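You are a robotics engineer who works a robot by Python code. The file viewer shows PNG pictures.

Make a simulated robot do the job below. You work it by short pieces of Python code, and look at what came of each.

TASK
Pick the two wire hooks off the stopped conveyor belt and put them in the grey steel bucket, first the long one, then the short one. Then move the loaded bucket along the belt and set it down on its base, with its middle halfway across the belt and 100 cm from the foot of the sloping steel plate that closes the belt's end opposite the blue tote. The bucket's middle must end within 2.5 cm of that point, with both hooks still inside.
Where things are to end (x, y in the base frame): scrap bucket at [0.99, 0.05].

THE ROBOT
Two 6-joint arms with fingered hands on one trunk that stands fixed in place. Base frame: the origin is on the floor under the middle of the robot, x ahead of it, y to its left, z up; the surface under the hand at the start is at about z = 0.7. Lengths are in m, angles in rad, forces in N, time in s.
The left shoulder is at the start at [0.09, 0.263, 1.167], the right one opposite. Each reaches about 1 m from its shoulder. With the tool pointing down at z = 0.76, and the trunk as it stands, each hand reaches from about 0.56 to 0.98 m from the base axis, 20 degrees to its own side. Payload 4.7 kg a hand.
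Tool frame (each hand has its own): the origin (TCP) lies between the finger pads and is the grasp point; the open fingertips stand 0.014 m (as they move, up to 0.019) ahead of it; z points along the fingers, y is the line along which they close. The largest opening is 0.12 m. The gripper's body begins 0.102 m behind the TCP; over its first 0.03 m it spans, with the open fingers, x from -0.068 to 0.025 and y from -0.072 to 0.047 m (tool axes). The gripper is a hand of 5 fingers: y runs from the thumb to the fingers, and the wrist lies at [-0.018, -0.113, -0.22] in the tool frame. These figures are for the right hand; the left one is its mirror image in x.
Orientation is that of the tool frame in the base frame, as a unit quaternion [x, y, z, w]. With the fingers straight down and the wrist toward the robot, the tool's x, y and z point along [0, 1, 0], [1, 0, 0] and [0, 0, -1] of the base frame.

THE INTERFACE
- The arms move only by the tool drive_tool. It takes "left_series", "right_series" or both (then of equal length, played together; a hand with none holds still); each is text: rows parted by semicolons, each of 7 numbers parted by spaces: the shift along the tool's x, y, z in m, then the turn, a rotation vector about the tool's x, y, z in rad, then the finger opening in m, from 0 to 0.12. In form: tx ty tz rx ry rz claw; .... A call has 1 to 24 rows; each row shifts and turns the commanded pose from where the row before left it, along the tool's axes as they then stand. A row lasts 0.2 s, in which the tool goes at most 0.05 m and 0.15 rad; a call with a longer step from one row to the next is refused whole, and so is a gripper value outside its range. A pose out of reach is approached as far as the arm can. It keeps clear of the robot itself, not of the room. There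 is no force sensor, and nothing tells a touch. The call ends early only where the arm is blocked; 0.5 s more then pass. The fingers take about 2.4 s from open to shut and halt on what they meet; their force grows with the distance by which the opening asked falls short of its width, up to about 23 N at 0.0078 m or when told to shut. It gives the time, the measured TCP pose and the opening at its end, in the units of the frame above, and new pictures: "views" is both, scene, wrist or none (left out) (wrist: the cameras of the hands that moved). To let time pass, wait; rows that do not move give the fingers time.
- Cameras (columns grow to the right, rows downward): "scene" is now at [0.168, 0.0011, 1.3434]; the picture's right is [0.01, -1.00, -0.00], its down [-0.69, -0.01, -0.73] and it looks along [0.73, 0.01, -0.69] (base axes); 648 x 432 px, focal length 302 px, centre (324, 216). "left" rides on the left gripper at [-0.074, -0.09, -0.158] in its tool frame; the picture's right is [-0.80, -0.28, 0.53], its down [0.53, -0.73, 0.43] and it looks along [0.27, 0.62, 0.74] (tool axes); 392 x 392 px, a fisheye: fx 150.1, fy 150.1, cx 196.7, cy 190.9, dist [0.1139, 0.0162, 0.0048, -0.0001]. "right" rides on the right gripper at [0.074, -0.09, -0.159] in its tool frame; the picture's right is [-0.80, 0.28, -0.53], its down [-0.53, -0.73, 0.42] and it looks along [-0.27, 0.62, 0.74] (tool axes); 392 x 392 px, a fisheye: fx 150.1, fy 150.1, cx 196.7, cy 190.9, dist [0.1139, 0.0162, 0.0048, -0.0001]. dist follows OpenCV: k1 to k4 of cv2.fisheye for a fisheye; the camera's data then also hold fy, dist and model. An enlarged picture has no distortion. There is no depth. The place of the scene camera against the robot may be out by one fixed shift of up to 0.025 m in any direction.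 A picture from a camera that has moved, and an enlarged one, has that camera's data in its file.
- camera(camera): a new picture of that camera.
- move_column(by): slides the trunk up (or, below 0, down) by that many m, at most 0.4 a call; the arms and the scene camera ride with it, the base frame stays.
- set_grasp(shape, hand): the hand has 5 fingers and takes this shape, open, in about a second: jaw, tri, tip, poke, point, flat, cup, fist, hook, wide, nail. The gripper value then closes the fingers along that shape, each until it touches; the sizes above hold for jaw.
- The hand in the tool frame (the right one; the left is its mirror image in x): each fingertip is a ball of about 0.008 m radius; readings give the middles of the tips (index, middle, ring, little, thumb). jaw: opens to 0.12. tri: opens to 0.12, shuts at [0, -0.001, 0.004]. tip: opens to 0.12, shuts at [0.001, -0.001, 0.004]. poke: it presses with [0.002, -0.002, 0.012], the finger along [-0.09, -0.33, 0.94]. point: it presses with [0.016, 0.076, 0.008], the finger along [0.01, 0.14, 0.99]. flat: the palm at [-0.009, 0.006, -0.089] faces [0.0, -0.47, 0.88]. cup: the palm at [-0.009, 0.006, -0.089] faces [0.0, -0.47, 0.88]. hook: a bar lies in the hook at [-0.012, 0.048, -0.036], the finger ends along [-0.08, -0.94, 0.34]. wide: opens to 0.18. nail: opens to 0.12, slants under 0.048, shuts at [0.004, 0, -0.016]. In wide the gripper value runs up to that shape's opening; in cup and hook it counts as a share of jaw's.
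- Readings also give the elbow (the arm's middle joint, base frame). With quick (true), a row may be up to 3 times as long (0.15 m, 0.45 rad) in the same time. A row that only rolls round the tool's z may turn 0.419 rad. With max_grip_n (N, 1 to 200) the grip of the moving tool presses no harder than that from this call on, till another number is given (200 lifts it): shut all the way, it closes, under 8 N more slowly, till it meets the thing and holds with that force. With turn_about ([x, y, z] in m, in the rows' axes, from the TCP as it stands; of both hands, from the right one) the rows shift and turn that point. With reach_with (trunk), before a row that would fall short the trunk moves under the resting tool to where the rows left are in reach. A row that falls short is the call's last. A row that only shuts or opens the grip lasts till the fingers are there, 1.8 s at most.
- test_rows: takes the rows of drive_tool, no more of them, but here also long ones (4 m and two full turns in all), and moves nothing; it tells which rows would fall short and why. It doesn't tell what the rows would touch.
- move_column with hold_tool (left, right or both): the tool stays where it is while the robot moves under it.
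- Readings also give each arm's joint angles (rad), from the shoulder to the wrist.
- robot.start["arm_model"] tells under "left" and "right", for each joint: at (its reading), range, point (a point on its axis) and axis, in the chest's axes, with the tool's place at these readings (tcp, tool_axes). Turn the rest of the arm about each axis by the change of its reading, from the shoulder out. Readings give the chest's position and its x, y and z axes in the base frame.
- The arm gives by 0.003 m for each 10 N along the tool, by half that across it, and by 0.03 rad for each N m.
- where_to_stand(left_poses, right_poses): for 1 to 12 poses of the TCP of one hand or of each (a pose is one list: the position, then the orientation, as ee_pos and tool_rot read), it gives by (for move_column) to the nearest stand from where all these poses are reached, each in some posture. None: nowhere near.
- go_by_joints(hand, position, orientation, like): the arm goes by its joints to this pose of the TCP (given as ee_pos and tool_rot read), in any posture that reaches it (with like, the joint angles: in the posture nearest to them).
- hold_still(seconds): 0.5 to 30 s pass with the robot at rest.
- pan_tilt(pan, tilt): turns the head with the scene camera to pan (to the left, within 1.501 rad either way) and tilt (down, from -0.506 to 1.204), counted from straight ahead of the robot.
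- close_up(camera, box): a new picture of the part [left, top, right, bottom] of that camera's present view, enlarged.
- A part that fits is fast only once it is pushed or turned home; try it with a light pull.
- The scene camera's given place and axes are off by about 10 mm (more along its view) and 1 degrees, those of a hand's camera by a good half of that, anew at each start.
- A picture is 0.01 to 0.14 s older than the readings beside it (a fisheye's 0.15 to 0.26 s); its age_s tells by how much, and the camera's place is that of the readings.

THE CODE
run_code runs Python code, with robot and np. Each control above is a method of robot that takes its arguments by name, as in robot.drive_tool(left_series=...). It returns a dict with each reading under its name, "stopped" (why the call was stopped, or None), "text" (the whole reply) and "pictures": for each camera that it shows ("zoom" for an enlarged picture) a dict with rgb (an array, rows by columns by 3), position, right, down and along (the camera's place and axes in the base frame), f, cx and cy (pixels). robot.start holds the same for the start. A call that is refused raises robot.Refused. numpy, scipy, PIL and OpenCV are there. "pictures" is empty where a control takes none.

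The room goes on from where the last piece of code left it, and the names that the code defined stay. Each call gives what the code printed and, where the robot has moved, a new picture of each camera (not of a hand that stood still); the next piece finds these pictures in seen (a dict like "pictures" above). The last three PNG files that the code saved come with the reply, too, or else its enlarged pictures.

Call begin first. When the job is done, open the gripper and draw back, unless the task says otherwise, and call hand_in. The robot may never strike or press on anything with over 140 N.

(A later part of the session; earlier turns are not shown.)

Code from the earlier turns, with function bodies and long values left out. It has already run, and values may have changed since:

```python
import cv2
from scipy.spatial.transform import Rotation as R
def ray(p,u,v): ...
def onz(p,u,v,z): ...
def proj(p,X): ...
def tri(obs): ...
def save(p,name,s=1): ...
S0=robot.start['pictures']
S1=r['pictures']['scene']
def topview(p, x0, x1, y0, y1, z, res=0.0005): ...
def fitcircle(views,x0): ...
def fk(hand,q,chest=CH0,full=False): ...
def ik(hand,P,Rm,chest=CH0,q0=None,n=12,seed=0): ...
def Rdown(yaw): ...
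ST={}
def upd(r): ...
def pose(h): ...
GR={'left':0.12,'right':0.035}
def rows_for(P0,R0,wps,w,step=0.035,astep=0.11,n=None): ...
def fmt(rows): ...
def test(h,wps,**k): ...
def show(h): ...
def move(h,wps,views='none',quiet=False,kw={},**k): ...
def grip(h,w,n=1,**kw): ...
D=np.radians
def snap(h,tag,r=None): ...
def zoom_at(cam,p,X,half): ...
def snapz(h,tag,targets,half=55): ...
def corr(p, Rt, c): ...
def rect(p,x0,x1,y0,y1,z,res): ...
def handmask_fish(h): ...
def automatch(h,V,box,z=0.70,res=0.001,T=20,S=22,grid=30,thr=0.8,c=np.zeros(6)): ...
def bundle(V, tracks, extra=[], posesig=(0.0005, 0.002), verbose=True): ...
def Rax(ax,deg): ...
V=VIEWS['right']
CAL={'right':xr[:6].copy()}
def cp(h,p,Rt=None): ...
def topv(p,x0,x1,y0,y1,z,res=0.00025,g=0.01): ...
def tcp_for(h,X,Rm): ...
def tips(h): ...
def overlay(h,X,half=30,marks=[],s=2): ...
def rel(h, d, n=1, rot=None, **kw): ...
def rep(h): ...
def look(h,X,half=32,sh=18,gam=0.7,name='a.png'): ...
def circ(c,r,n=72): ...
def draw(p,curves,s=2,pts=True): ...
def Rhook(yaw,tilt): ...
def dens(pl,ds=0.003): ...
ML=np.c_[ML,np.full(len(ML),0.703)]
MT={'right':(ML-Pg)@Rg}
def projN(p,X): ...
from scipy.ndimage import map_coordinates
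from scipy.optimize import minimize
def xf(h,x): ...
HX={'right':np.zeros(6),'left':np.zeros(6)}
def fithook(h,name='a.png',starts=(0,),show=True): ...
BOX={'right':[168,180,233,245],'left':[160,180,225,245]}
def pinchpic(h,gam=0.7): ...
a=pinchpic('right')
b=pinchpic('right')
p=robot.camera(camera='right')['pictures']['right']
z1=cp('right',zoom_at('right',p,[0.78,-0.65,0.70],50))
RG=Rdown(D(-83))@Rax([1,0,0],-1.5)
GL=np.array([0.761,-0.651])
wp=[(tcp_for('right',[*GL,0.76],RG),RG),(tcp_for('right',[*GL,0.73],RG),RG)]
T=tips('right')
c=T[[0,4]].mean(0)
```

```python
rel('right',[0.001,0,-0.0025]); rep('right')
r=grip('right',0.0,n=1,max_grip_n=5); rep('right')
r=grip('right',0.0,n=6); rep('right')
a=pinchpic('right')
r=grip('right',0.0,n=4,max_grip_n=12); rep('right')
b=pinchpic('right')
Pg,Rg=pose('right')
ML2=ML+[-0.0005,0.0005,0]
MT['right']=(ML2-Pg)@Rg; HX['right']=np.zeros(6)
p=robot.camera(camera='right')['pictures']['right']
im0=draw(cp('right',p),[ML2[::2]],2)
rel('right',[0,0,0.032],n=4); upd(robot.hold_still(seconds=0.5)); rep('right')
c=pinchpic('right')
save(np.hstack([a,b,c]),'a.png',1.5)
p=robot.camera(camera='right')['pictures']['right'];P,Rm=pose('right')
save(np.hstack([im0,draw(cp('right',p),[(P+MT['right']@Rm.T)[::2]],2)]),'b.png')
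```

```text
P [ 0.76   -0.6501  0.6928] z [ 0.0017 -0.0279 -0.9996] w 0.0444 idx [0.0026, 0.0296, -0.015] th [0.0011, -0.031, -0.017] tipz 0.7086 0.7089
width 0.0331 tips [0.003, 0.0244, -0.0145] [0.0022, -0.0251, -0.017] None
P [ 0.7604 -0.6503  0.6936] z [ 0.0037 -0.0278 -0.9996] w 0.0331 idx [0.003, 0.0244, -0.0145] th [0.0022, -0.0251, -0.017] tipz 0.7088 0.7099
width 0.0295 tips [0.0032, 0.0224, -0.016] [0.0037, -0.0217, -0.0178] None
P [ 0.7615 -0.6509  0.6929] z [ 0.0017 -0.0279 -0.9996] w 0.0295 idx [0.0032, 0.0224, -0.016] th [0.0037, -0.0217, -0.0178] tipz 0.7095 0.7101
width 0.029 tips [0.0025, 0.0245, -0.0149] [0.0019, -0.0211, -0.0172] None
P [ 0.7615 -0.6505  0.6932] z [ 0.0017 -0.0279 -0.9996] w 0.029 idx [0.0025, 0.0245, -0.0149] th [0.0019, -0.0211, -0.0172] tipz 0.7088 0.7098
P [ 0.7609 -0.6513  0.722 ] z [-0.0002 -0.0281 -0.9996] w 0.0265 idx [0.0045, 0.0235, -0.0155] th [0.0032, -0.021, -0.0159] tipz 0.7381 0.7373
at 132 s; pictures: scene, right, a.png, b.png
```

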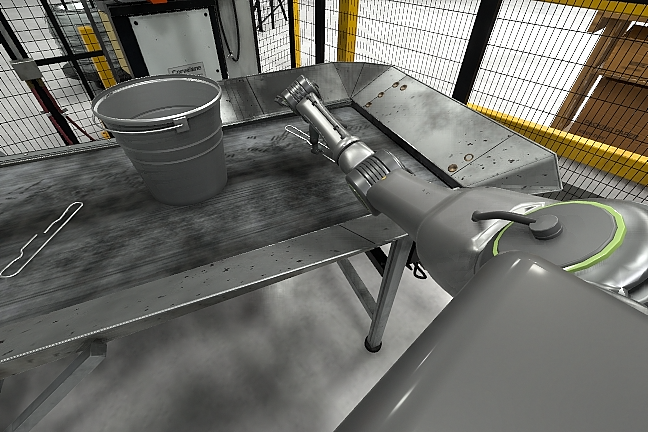

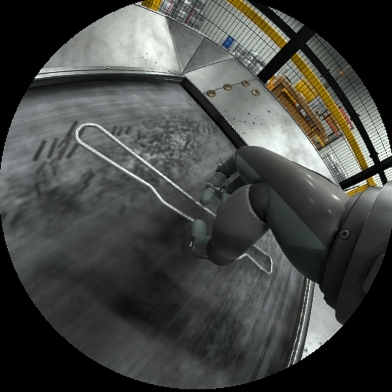

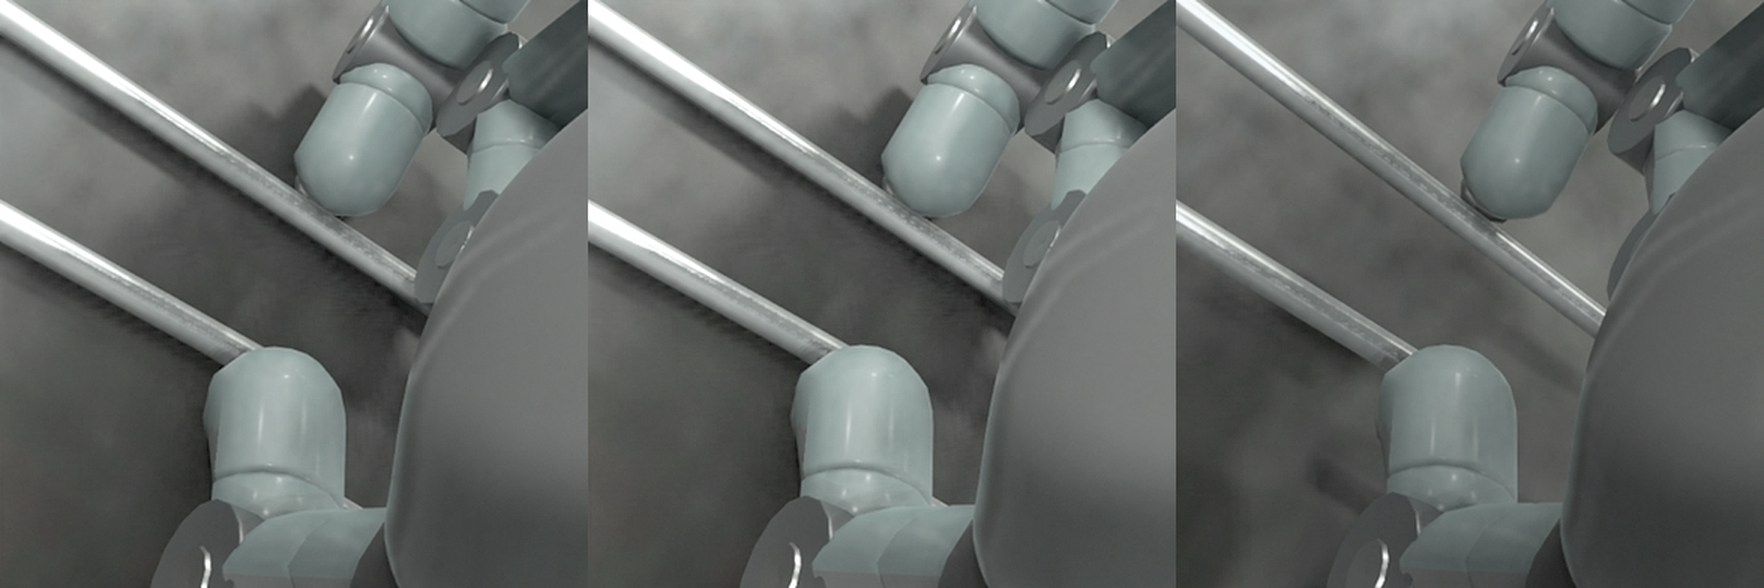

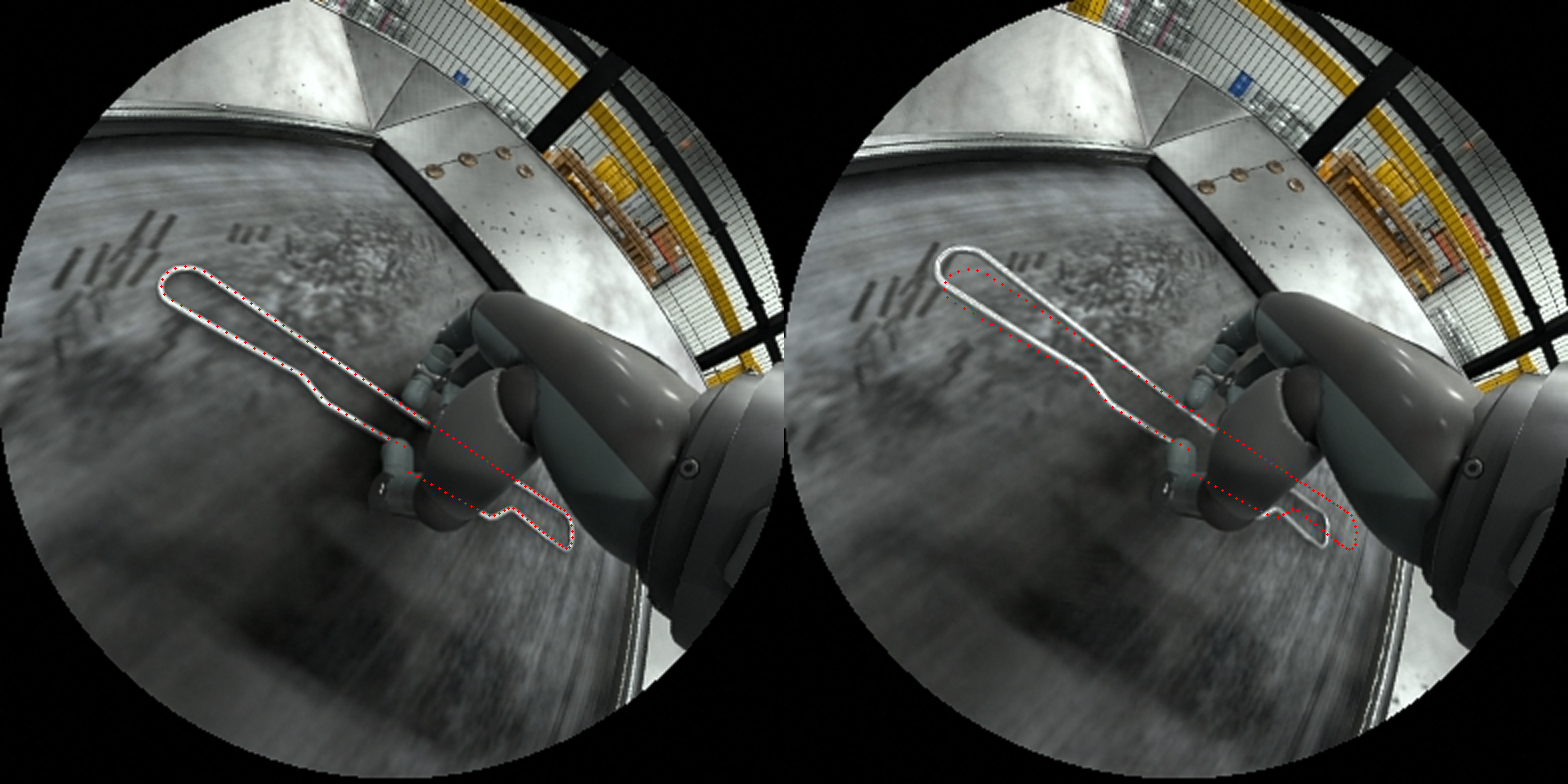

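```python
def fithook(h,name='a.png',starts=(0,),show=True,sigs=(1.5,0.8),extra=None):
    p=robot.camera(camera=h)['pictures'][h]; P,Rm=pose(h); q=cp(h,p)
    g=cv2.cvtColor(np.asarray(p['rgb']).astype(np.uint8),cv2.COLOR_RGB2GRAY).astype(np.float32)
    th=cv2.morphologyEx(g,cv2.MORPH_TOPHAT,np.ones((7,7),np.uint8))
    m=np.zeros((392,392),np.uint8);cv2.circle(m,(196,191),194,255,-1)
    poly=np.array([(185,265),(187,222),(212,222),(200,195),(225,140),(260,138),(330,165),(392,170),(392,340),(325,320),(320,285),(275,235),(235,268)])
    if h=='left': poly[:,0]=393-poly[:,0]
    cv2.fillPoly(m,[poly],0); th=np.minimum(th,70)*(m>0)
    best=None; sc=np.array([.002,.002,.002,.03,.03,.03])
    for s0 in starts:
        x=HX[h].copy(); x[4]+=s0
        for sg in sigs:
            t=cv2.GaussianBlur(th,(0,0),sg)/70
            def f(y):
                xx=y*sc
                uv=projN(q,P+xf(h,xx)@Rm.T)-0.5
                return -map_coordinates(t,[uv[:,1],uv[:,0]],order=1).mean()+0.002*((xx[:3]/0.004)**2).sum()+0.002*(xx[3]/0.15)**2
            s=minimize(f,x/sc,method='BFGS',options=dict(eps=0.02,maxiter=60)); x=s.x*sc
        if best is None or s.fun<best[0]: best=(s.fun,x)
    x=best[1];HX[h]=x
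    W=P+xf(h,x)@Rm.T
    print('fit',round(best[0],3),'shift',x[:3],'rot deg',np.degrees(x[3:]).round(1),'lowest',W[W[:,2].argmin()],'highest',W[W[:,2].argmax()])
    if show: save(draw(q,[W[::2]],2),name)
    return W
W=fithook('right',starts=(0,0.05,0.1,0.15))
# near rail, from the calibration views
vi=V[8];va=V[0]
save(np.hstack([cv2.resize(np.asarray(v['p']['rgb']).astype(np.uint8),None,fx=2,fy=2,interpolation=cv2.INTER_CUBIC) for v in (va,vi)]),'b.png')
```

```text
fit -0.53 shift [ 0.001  -0.0006  0.0016] rot deg [-1.2  7.6 -1.1] lowest [ 0.5661 -0.6721  0.7039] highest [ 0.9319 -0.6294  0.7522]
at 132 s; pictures: a.png, b.png
```

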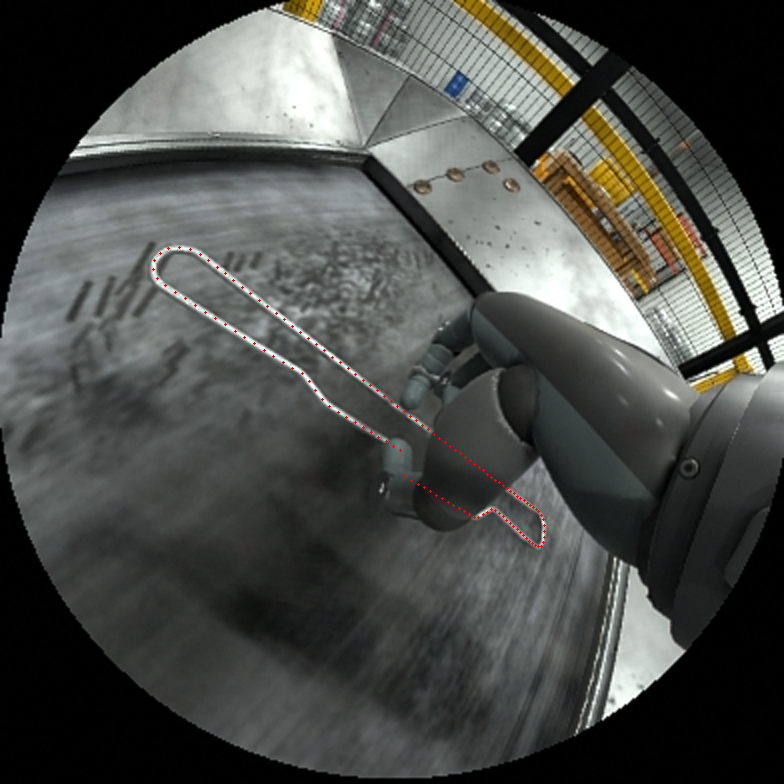

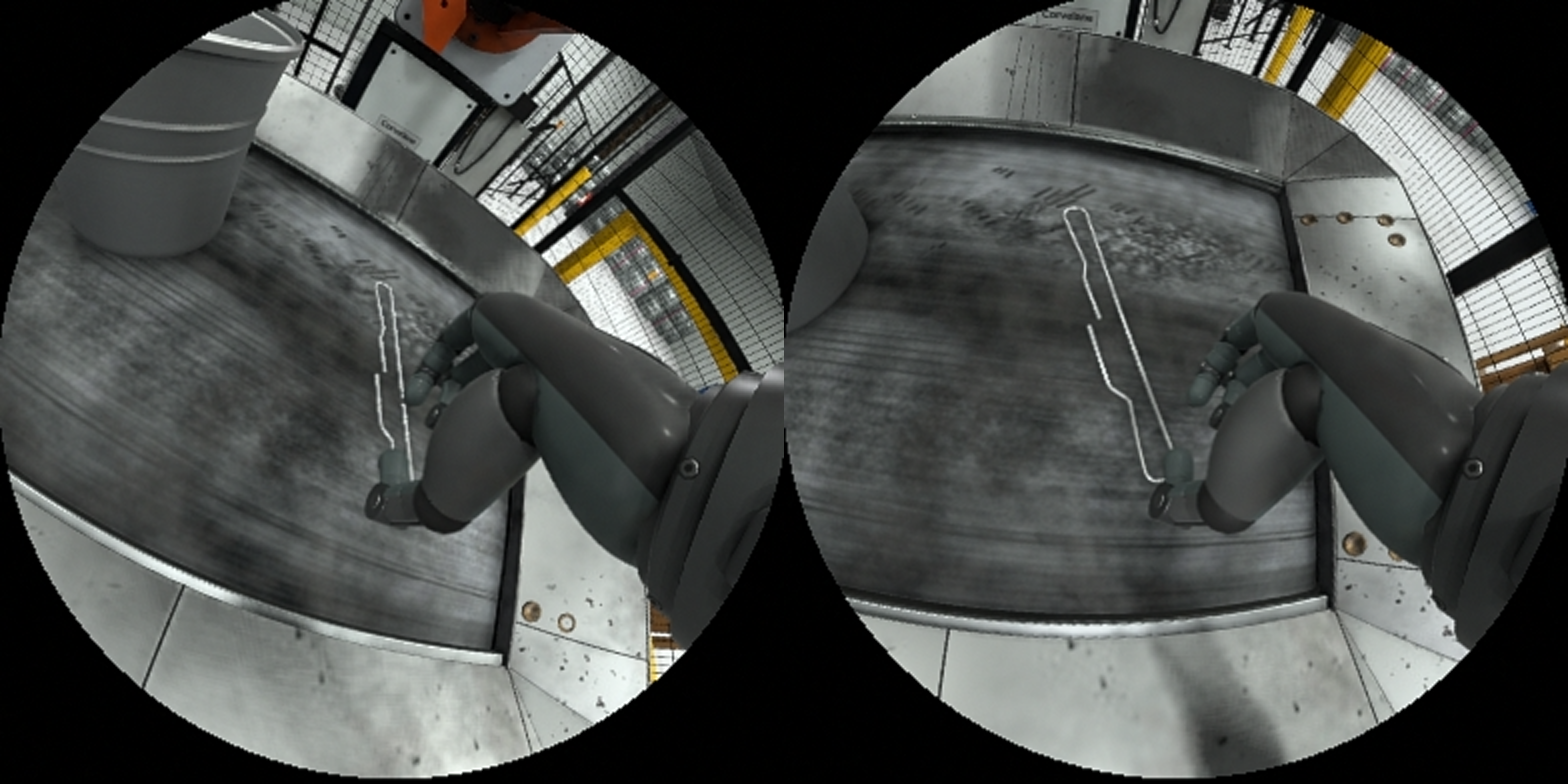

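```python
pa=corr(va['p'],va['R'],CAL['right']);pi_=corr(vi['p'],vi['R'],CAL['right'])
print('seam inner',tri([(pa,186/2,583/2),(pi_,164/2,629/2)]))
print('corner',tri([(pa,506/2,668/2),(pi_,549/2,610/2)]))
print('bolt1',tri([(pa,531/2,611/2),(pi_,570/2,543/2)]))
print('belt corner',onz(pa,494/2,651/2,0.701),onz(pi_,533/2,593/2,0.701))
for uv in [(100,601),(200,610),(300,612),(400,607),(500,597)]: print('belt edge',onz(pi_,uv[0]/2,uv[1]/2,0.701))
print('seam outer etc',onz(pa,143/2,688/2,0.76),onz(pi_,156/2,700/2,0.76))
ims=[topv(corr(v['p'],v['R'],CAL['right']),0.3,0.7,-0.95,-0.4,0.73,res=0.001,g=0.05) for v in (va,vi,V[3],V[4])]
save(np.vstack([np.hstack(ims[:2]),np.hstack(ims[2:])]),'a.png',1.4)
```

```text
seam inner (array([ 0.487 , -0.4473,  0.7289]), [0.0, 0.0])
corner (array([ 0.3586, -0.8132,  0.7241]), [0.0003, 0.0003])
bolt1 (array([ 0.4253, -0.8586,  0.7358]), [0.0007, 0.0007])
belt corner [ 0.3745 -0.8176  0.701 ] [ 0.3741 -0.813   0.701 ]
belt edge [ 0.513  -0.3767  0.701 ]
belt edge [ 0.4879 -0.4708  0.701 ]
belt edge [ 0.4625 -0.5601  0.701 ]
belt edge [ 0.4332 -0.6544  0.701 ]
belt edge [ 0.3923 -0.7676  0.701 ]
seam outer etc [ 0.4188 -0.4282  0.76  ] [ 0.4442 -0.4403  0.76  ]
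at 132 s; pictures: a.png
```

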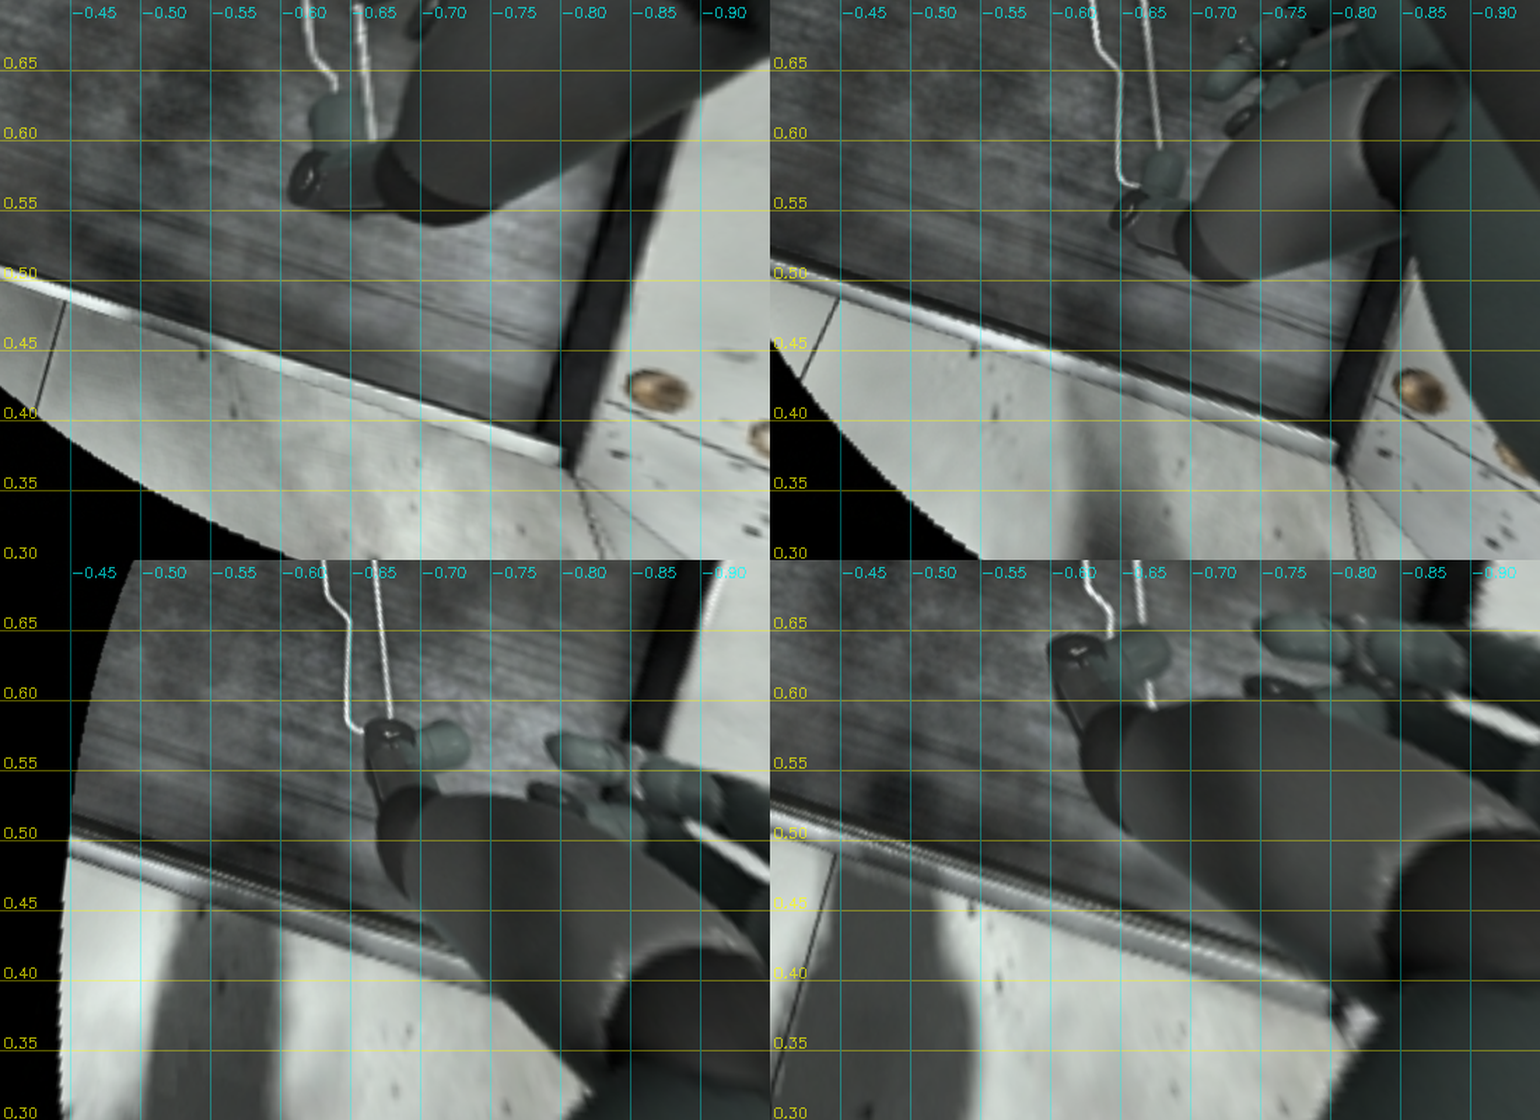

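```python
rel('right',[0,0,-0.028],n=6); upd(robot.hold_still(seconds=0.5)); rep('right')
grip('right',0.044,n=2,max_grip_n=5)
rel('right',[0,0,0.03],n=3)
RG=Rdown(D(-88))@Rax([1,0,0],-1.5)
r=move('right',[([0.70,-0.67,0.77],RG)])
r=upd(robot.move_column(by=0.15,hold_tool='right')); show('right'); show('left')
r=move('right',[([0.66,-0.69,0.80],Rdown(D(-70)))])
upd(robot.hold_still(seconds=0.5))
p=robot.camera(camera='right')['pictures']['right']
z1=cp('right',zoom_at('right',p,[0.65,-0.66,0.70],62))
save(np.hstack([topv(z1,0.55,0.77,-0.72,-0.60,0.703),cv2.resize(topv(cp('right',p),0.54,0.98,-0.78,-0.54,0.703,res=0.0005,g=0.05),(480,880))]),'a.png')
test('right',[([0.64,-0.665,0.69],RG),([0.64,-0.665,0.73],RG),([0.48,-0.68,0.73],RG),([0.48,-0.68,0.80],RG)])
ch=np.array(ST['chest position'])
for tilt in (0,20,45):
    Rm=Rdown(D(95))@Rax([0,1,0],tilt)
    s=ik('right',np.array([0.47,-0.68,0.712+0.3*np.sin(D(tilt))]),Rm,ch,q0=[0.5,1,0,1.2,1.3,-1.5,-2],n=3)
    print(tilt,Rm[:,2],[(q.round(2),round(e,4)) for q,e in s])
```

```text
P [ 0.7605 -0.651   0.6959] z [-0.0002 -0.0281 -0.9996] w 0.0268 idx [0.0035, 0.0231, -0.0153] th [0.003, -0.0214, -0.0171] tipz 0.7118 0.7124
width 0.0443 tips [0.0026, 0.0314, -0.0149] [0.0023, -0.0314, -0.0158] None
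right P [ 0.6994 -0.6707  0.7695] y [ 0.036 -0.999  0.026] z [ 0.0025 -0.026  -0.9997] w 0.0436 q [0.744, 0.759, 0.0, 1.216, -0.012, -1.873, 1.237] chest z 1.058 t 138.1
  err [-0.0006 -0.0007 -0.0005] [ 0.0002 -0.0015  0.0011]
right P [ 0.6983 -0.6714  0.7676] y [ 0.036  -0.9991  0.0219] z [-0.0036 -0.0221 -0.9998] w 0.0436 q [0.646, 0.641, 0.0, 1.014, -0.086, -1.588, 1.337] chest z 1.2064 t 141.0
left P [0.622  0.4002 1.1312] y [ 1.     -0.0028  0.    ] z [ 0.  0. -1.] w 0.0389 q [0.852, 0.939, 0.0, 2.014, 0.995, -2.009, 0.599] chest z 1.2064 t 141.0
right P [ 0.6602 -0.6901  0.8013] y [ 0.3444 -0.9388  0.0046] z [ 0.0046 -0.0032 -1.    ] w 0.0436 q [0.469, 0.789, 0.0, 1.318, 0.161, -1.55, 1.101] chest z 1.2063 t 142.2
  err [ 0.0002 -0.0001  0.0013] [-0.0032 -0.0046  0.0026]
every row is in reach
right fingertips at the last pose, as now bent (base frame): [[0.483, -0.709, 0.815], [0.47, -0.673, 0.855], [0.45, -0.669, 0.865], [0.437, -0.668, 0.873], [0.481, -0.647, 0.814]]
0 [ 0.  0. -1.] [(array([ 0.39,  0.95,  0.  ,  0.75,  1.42, -1.81, -2.17]), np.float64(0.0)), (array([ 0.75,  0.92,  0.  ,  0.03, -2.02,  1.78,  0.56]), np.float64(0.0229)), (array([ 0.39,  0.95,  0.  ,  0.75, -1.72,  1.81,  0.97]), np.float64(0.0))]
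20 [-0.3407 -0.0298 -0.9397] [(array([ 0.41,  1.02,  0.  ,  0.95,  1.44, -2.01, -1.78]), np.float64(0.0496)), (array([ 0.93,  0.93,  0.  ,  0.03, -2.32,  2.01,  0.82]), np.float64(0.0166)), (array([ 0.33,  1.05,  0.  ,  2.16, -1.47,  2.01, -3.  ]), np.float64(0.414))]
45 [-0.7044 -0.0616 -0.7071] [(array([ 0.25,  1.23,  0.  ,  1.32,  1.82, -2.01, -1.24]), np.float64(0.1615)), (array([ 1.04,  0.9 ,  0.  ,  0.03, -2.6 ,  2.01,  1.06]), np.float64(0.1264)), (array([ 0.39,  1.11,  0.  ,  1.73, -0.99,  2.01, -3.  ]), np.float64(0.3564))]
at 143 s; pictures: scene, right, left, a.png
```

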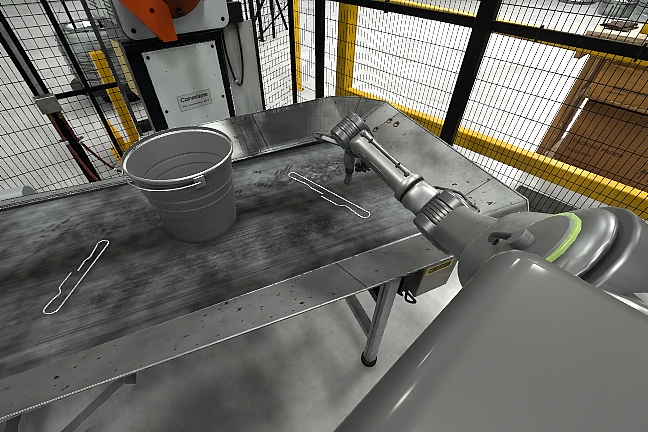

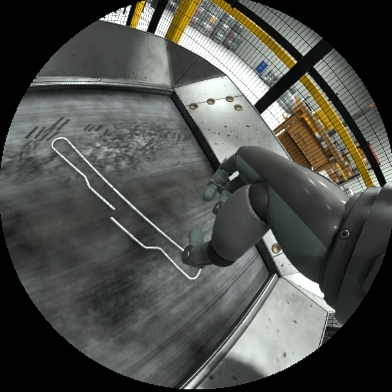

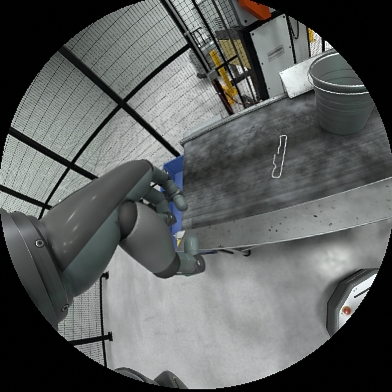

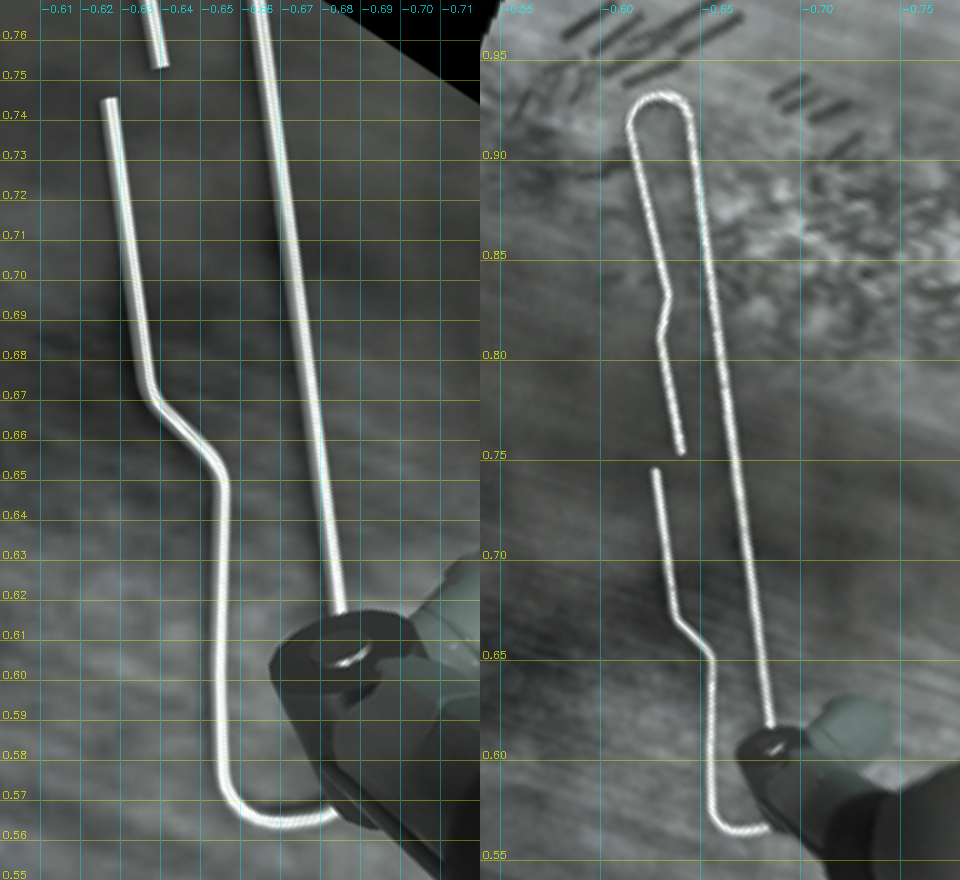

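```python
def nail_down(h,G,Rg_,zt=0.714,steps=3):
    wp=[(tcp_for(h,[*G,0.76],Rg_),Rg_),(tcp_for(h,[*G,0.73],Rg_),Rg_)]
    r=move(h,wp,step=0.02,quiet=True)
    upd(robot.hold_still(seconds=0.5)); T=tips(h); c=T[[0,4]].mean(0)
    rel(h,[G[0]-c[0],G[1]-c[1],zt-c[2]],n=3); rep(h)
    for k in range(steps):
        rel(h,[0,0,-0.002]); rep(h)
    print(tips(h)[[0,4]])
RG=Rdown(D(-87))@Rax([1,0,0],-1.5); GL=np.array([0.642,-0.669]); GR['right']=0.042
# hook model as it now lies
def fit_flat(p,M,z=0.703,x0=(0,0,0)):
    g=cv2.cvtColor(np.asarray(p['rgb']).astype(np.uint8),cv2.COLOR_RGB2GRAY).astype(np.float32)
    th=np.minimum(cv2.morphologyEx(g,cv2.MORPH_TOPHAT,np.ones((7,7),np.uint8)),70)
    c=M.mean(0);x=np.array(x0,float);sc=np.array([0.002,0.002,0.01])
    def T(x): return (M-c)@R.from_rotvec([0,0,x[2]]).as_matrix().T+c+[x[0],x[1],0]
    for sg in (2,0.8):
        t=cv2.GaussianBlur(th,(0,0),sg)/70
        def f(y):
            uv=projN(p,T(y*sc))-0.5; return -map_coordinates(t,[uv[:,1],uv[:,0]],order=1).mean()
        s=minimize(f,x/sc,method='Nelder-Mead',options=dict(initial_simplex=x/sc+np.vstack([np.zeros(3),np.eye(3)]))); x=s.x*sc
    print('flat fit',x,s.fun); return T(x)
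ML3=fit_flat(cp('right',p),ML,x0=(0,0,0.02))
nail_down('right',GL,RG)
rel('right',[0,0,-0.002]); rep('right')
grip('right',0.0,n=1,max_grip_n=5); grip('right',0.0,n=6); grip('right',0.0,n=3,max_grip_n=8); rep('right')
Pg,Rg=pose('right'); MT['right']=(ML3-Pg)@Rg; HX['right']=np.zeros(6)
a=pinchpic('right')
# lift, tilting the hand with the hook so the pinch does not have to pivot
P,Rm=pose('right'); R1=Rax(Rm[:,1],-5)@Rm
print(R1[:,0])
rel('right',[0,0,0.036],n=5,rot=Rax(Rm[:,1],-5)); upd(robot.hold_still(seconds=0.5)); rep('right')
b=pinchpic('right'); save(np.hstack([a,b]),'b.png',1.5)
W=fithook('right',starts=(0,-0.03,-0.06))
```

```text
flat fit [-0.0006 -0.0009  0.0286] -0.8067836165428162
P [ 0.6409 -0.6721  0.6978] z [ 0.0045 -0.0219 -0.9998] w 0.0427 idx [0.0019, 0.0294, -0.0152] th [0.0024, -0.0313, -0.0159] tipz 0.7137 0.713
P [ 0.6411 -0.672   0.6953] z [ 0.0045 -0.0219 -0.9998] w 0.0427 idx [0.0019, 0.0294, -0.0152] th [0.0024, -0.0313, -0.0159] tipz 0.7112 0.7105
P [ 0.64   -0.6708  0.6947] z [ 0.0045 -0.0219 -0.9998] w 0.0427 idx [0.0019, 0.0294, -0.0152] th [0.0024, -0.0313, -0.0159] tipz 0.7106 0.7099
P [ 0.64   -0.6705  0.6943] z [ 0.0066 -0.0238 -0.9997] w 0.0429 idx [0.0019, 0.0294, -0.0152] th [0.0017, -0.0303, -0.0165] tipz 0.7102 0.7101
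[[ 0.6433 -0.6994  0.7102]
 [ 0.6401 -0.6398  0.7101]]
P [ 0.6402 -0.6706  0.6929] z [ 0.0066 -0.0238 -0.9997] w 0.042 idx [0.0019, 0.0294, -0.0152] th [0.0021, -0.0301, -0.0176] tipz 0.7088 0.7098
width 0.0298 tips [0.0024, 0.0222, -0.0145] [0.0018, -0.0244, -0.0167] None
width 0.0252 tips [0.002, 0.0204, -0.0149] [0.0016, -0.0229, -0.016] None
width 0.0253 tips [0.002, 0.0204, -0.0149] [0.0031, -0.0231, -0.0158] None
P [ 0.6409 -0.6706  0.6937] z [ 0.0066 -0.0218 -0.9997] w 0.0253 idx [0.002, 0.0204, -0.0149] th [0.0031, -0.0231, -0.0158] tipz 0.7091 0.709
[ 0.9954  0.0499 -0.0817]
P [ 0.6399 -0.6722  0.7262] z [-0.085  -0.0361 -0.9957] w 0.0245 idx [0.002, 0.0204, -0.0149] th [0.0031, -0.0231, -0.0158] tipz 0.7415 0.7409
fit -0.606 shift [ 0.0027 -0.0026 -0.0007] rot deg [-6.2 -4.7  2.5] lowest [ 0.9281 -0.6333  0.6825] highest [ 0.5709 -0.6795  0.75  ]
at 154 s; pictures: scene, right, b.png, a.png
```

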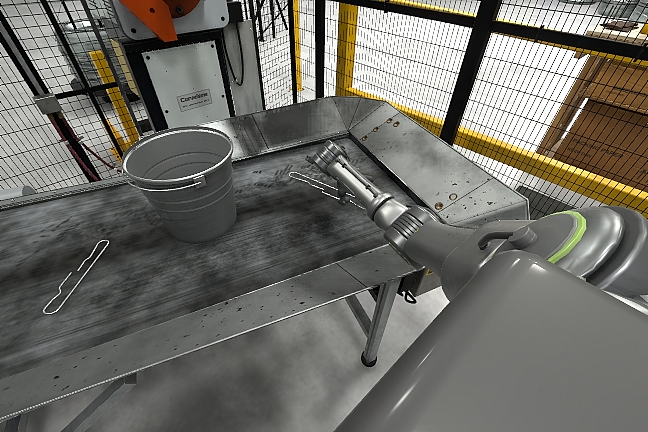

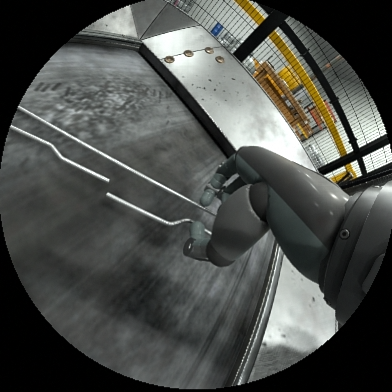

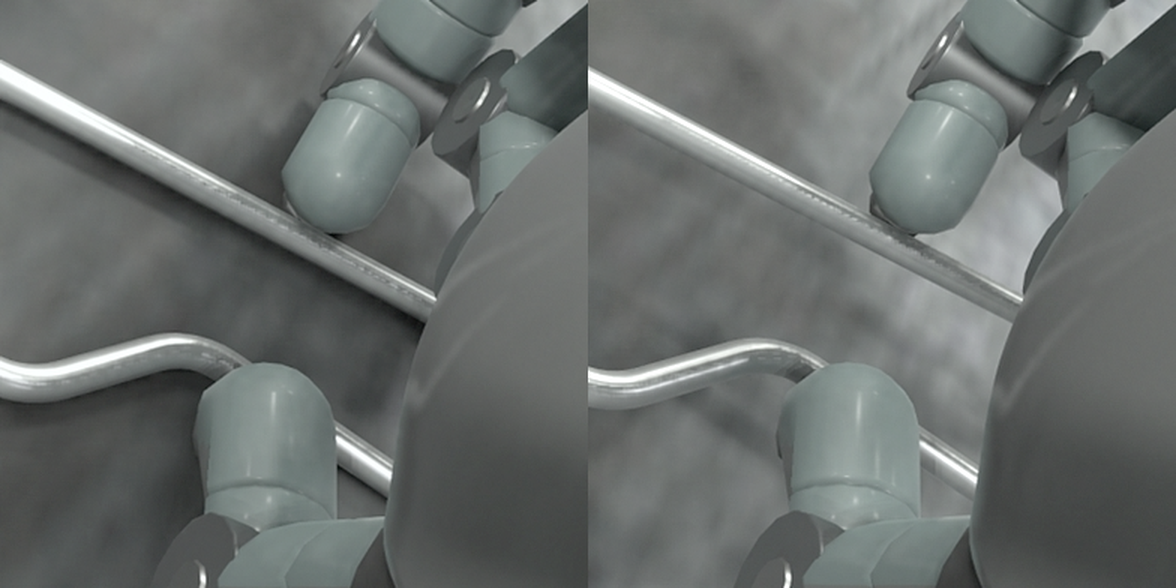

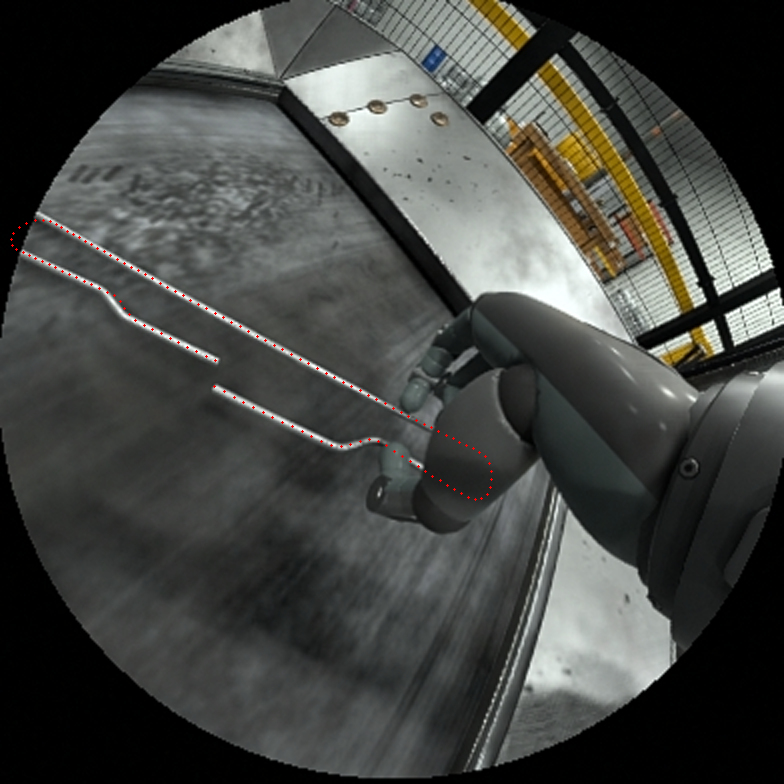

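```python
P,Rm=pose('right')
test('right',[(P+[0,0,0.004],Rm),(P+[-0.157,0,0.004],Rm)])
rel('right',[-0.01,0,0.004],n=1)
rel('right',[-0.09,0,0],n=9); rep('right')
a=pinchpic('right')
rel('right',[-0.057,0,0],n=6); upd(robot.hold_still(seconds=0.5)); rep('right'); show('right')
b=pinchpic('right'); save(np.hstack([a,b]),'b.png',1.5)
p=robot.camera(camera='scene')['pictures']['scene']
save(zoom_at('scene',p,[0.52,-0.67,0.72],60),'a.png',2)
```

```text
every row is in reach
right fingertips at the last pose, as now bent (base frame): [[0.489, -0.691, 0.745], [0.48, -0.667, 0.8], [0.46, -0.666, 0.81], [0.447, -0.664, 0.817], [0.487, -0.648, 0.745]]
P [ 0.5394 -0.6702  0.73  ] z [-0.0892 -0.0301 -0.9956] w 0.0238 idx [0.0026, 0.0201, -0.0135] th [0.0032, -0.0236, -0.0156] tipz 0.7437 0.7446
P [ 0.4836 -0.6715  0.7295] z [-0.0912 -0.0302 -0.9954] w 0.0238 idx [0.0026, 0.0201, -0.0135] th [0.0032, -0.0236, -0.0156] tipz 0.7432 0.7441
right P [ 0.4836 -0.6715  0.7295] y [ 0.0492 -0.9985  0.0257] z [-0.0912 -0.0302 -0.9954] w 0.0238 q [0.124, 0.784, 0.0, 1.677, 0.108, -1.833, 1.445] chest z 1.2067 t 158.7
at 159 s; pictures: scene, right, b.png, a.png
```

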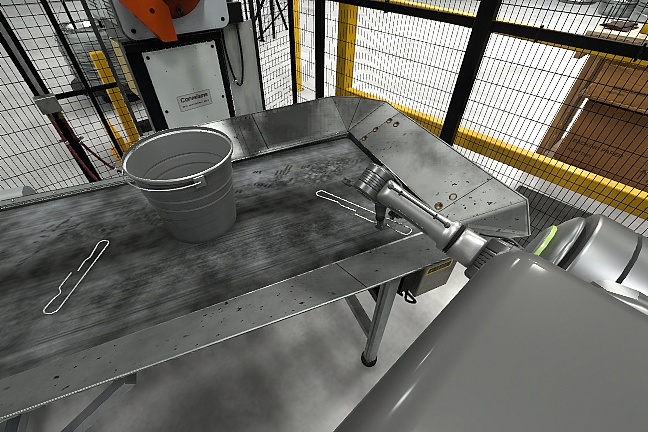

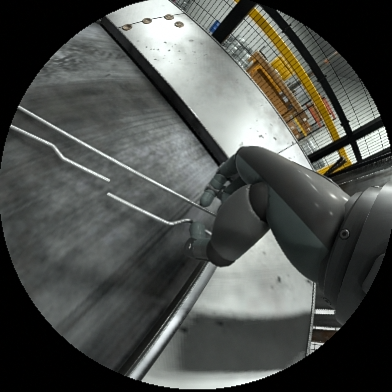

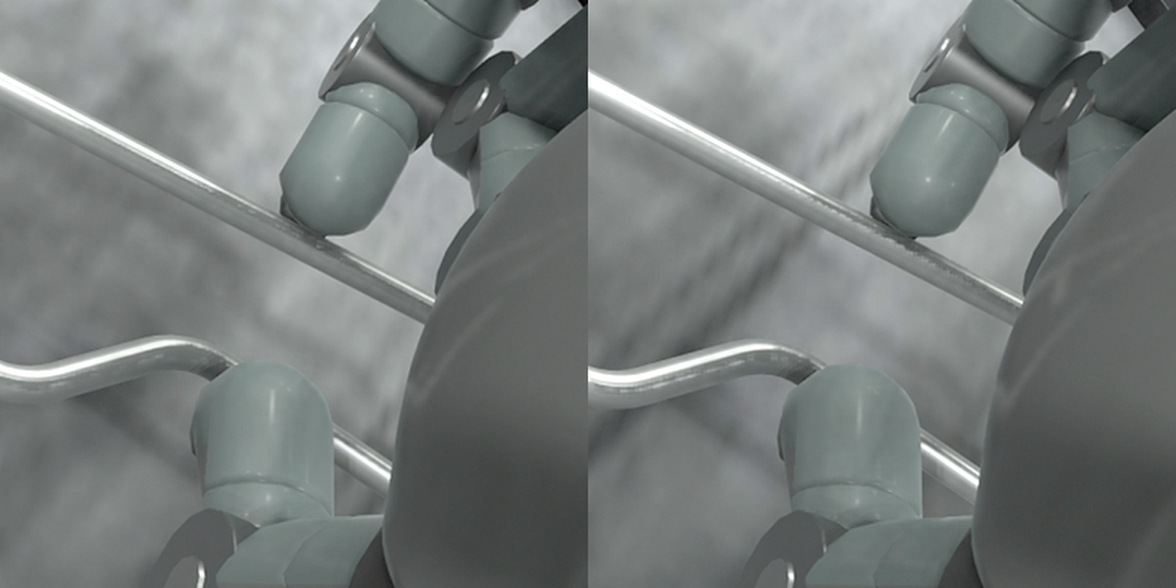

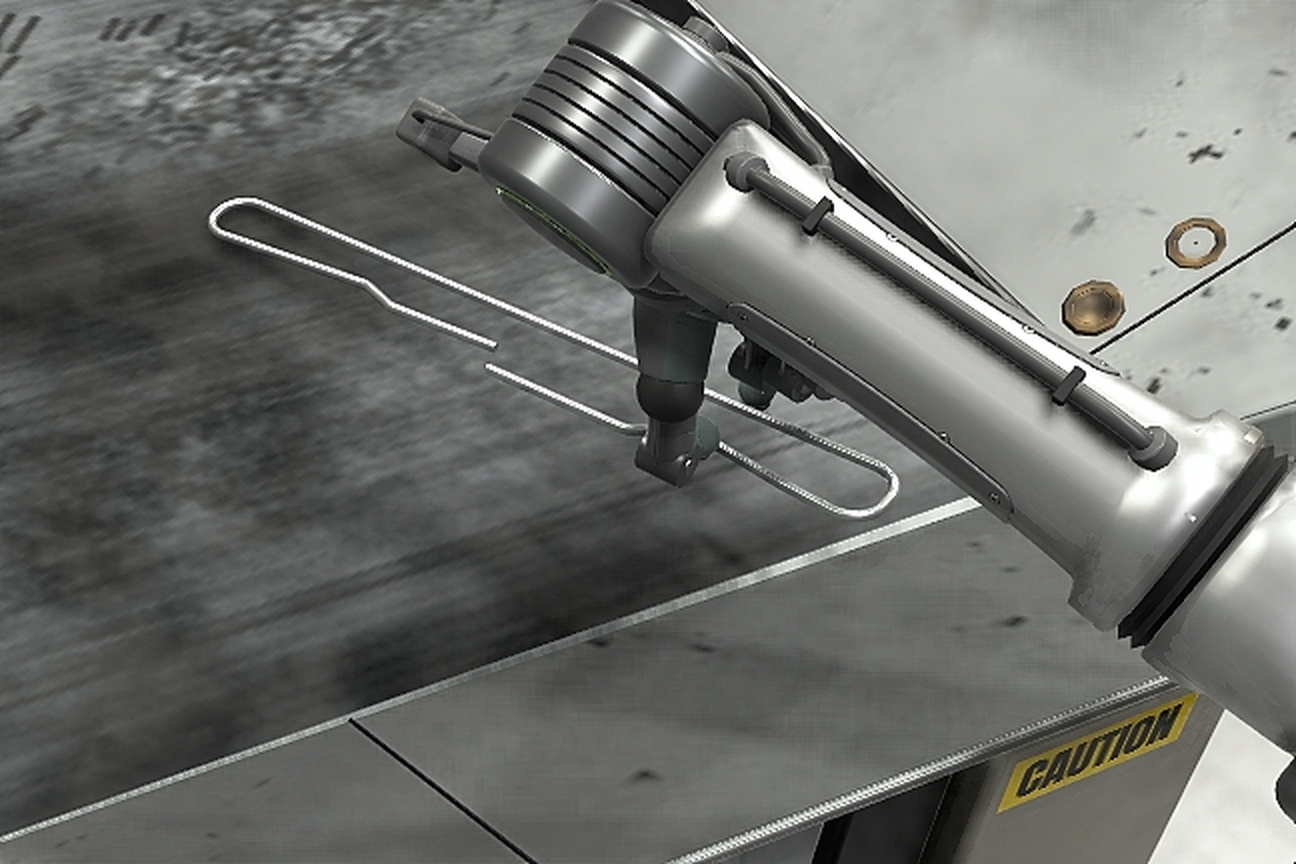

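```python
def fromtop(v,j,i):
    p=corr(v['p'],v['R'],CAL['right']); X=[0.7-i/1.4*0.001,-0.4-j/1.4*0.001,0.73]; return (p,*proj(p,X))
F0=np.array([0.487,-0.4473]);F1=np.array([0.3586,-0.8132]); bu=(F0-F1)/np.linalg.norm(F0-F1); bn=np.array([bu[1],-bu[0]])
print(bu,bn)
for ob in ([(va,202,352),(vi,202,350),(V[3],201,352),(V[4],202,349)],[(va,234,412),(vi,225,412),(V[3],221,423),(V[4],228,415)]):
    X,e=tri([fromtop(*o) for o in ob]); print(X,e,(X[:2]-F0)@bn)
# seam's outer end seen by the head camera (start picture), in the seam's vertical plane
for p_,a_,b_ in [(S0['scene'],(533,322),(572,378)),(S1,(374,272),(406,301))]:
    Xa=onz(p_,*a_,0.728); o,d=ray(p_,*b_); t=((Xa-o)[:2]@bu)/(d[:2]@bu); Xb=o+t*d
    print(Xa,Xb,(Xb-Xa)[:2]@bn,Xb[2]-Xa[2])
```

```text
[0.3311 0.9436] [ 0.9436 -0.3311]
[ 0.4491 -0.5441  0.7296] [0.0007, 0.0006, 0.0009, 0.0008] -0.003666373174517125
[ 0.4116 -0.5617  0.7398] [0.0022, 0.0004, 0.0021, 0.0026] -0.033215295450222594
[ 0.4911 -0.4484  0.728 ] [ 0.3478 -0.3981  0.8181] -0.1519303586586231 0.09006687445416828
[ 0.4929 -0.4594  0.728 ] [ 0.3524 -0.4101  0.8117] -0.14891496450934416 0.08371759440641813
at 159 s; pictures: none, as the robot has not moved
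```

```python
P,Rm=pose('right'); far=np.array([0.774,-0.632,0.0])
wps=[]
for k in range(1,5):
    Rz=Rax([0,0,1],-5*k); Q=far+Rz@(P-far); Q[2]=P[2]+0.009; Q[:2]+=0.001*k*bn
    wps.append((Q,Rz@Rax(Rm[:,1],-2)@Rm))
print(wps[-1][0]); test('right',wps)
rel('right',[0,0,0.006],n=1)
r=move('right',wps,step=0.012); upd(robot.hold_still(seconds=0.5)); rep('right')
b=pinchpic('right'); save(b,'b.png',1.5)
p=robot.camera(camera='scene')['pictures']['scene']
save(zoom_at('scene',p,[0.55,-0.6,0.72],60),'a.png',2)
```

```text
[ 0.4914 -0.5711  0.7385]
right hand would fall short: row 2, 3, 4 (row 2: joint 5 at its end (1 is at the shoulder); short by 0.015 m and 0.052 rad; the last pose is in reach with the trunk moved by 0.1 m; with reach_with the robot looks for a place from which the rows are in reach)
right fingertips at the last pose, as now bent (base frame): [[0.49, -0.591, 0.753], [0.491, -0.566, 0.81], [0.474, -0.559, 0.82], [0.462, -0.553, 0.828], [0.503, -0.55, 0.754]]
right P [ 0.4818 -0.6371  0.7388] y [-0.0767 -0.9968  0.0227] z [-0.1224 -0.0132 -0.9924] w 0.0238 q [0.182, 0.712, 0.0, 1.703, 0.031, -2.012, 1.496] chest z 1.2067 t 160.7
  err [-0.0096 -0.066   0.0003] [ 0.0018 -0.0067  0.2232]
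P [ 0.482  -0.6369  0.7387] z [-0.1224 -0.0132 -0.9924] w 0.0238 idx [0.0026, 0.0201, -0.0135] th [0.002, -0.0225, -0.0166] tipz 0.7522 0.7544
at 161 s; pictures: scene, right, b.png, a.png
```

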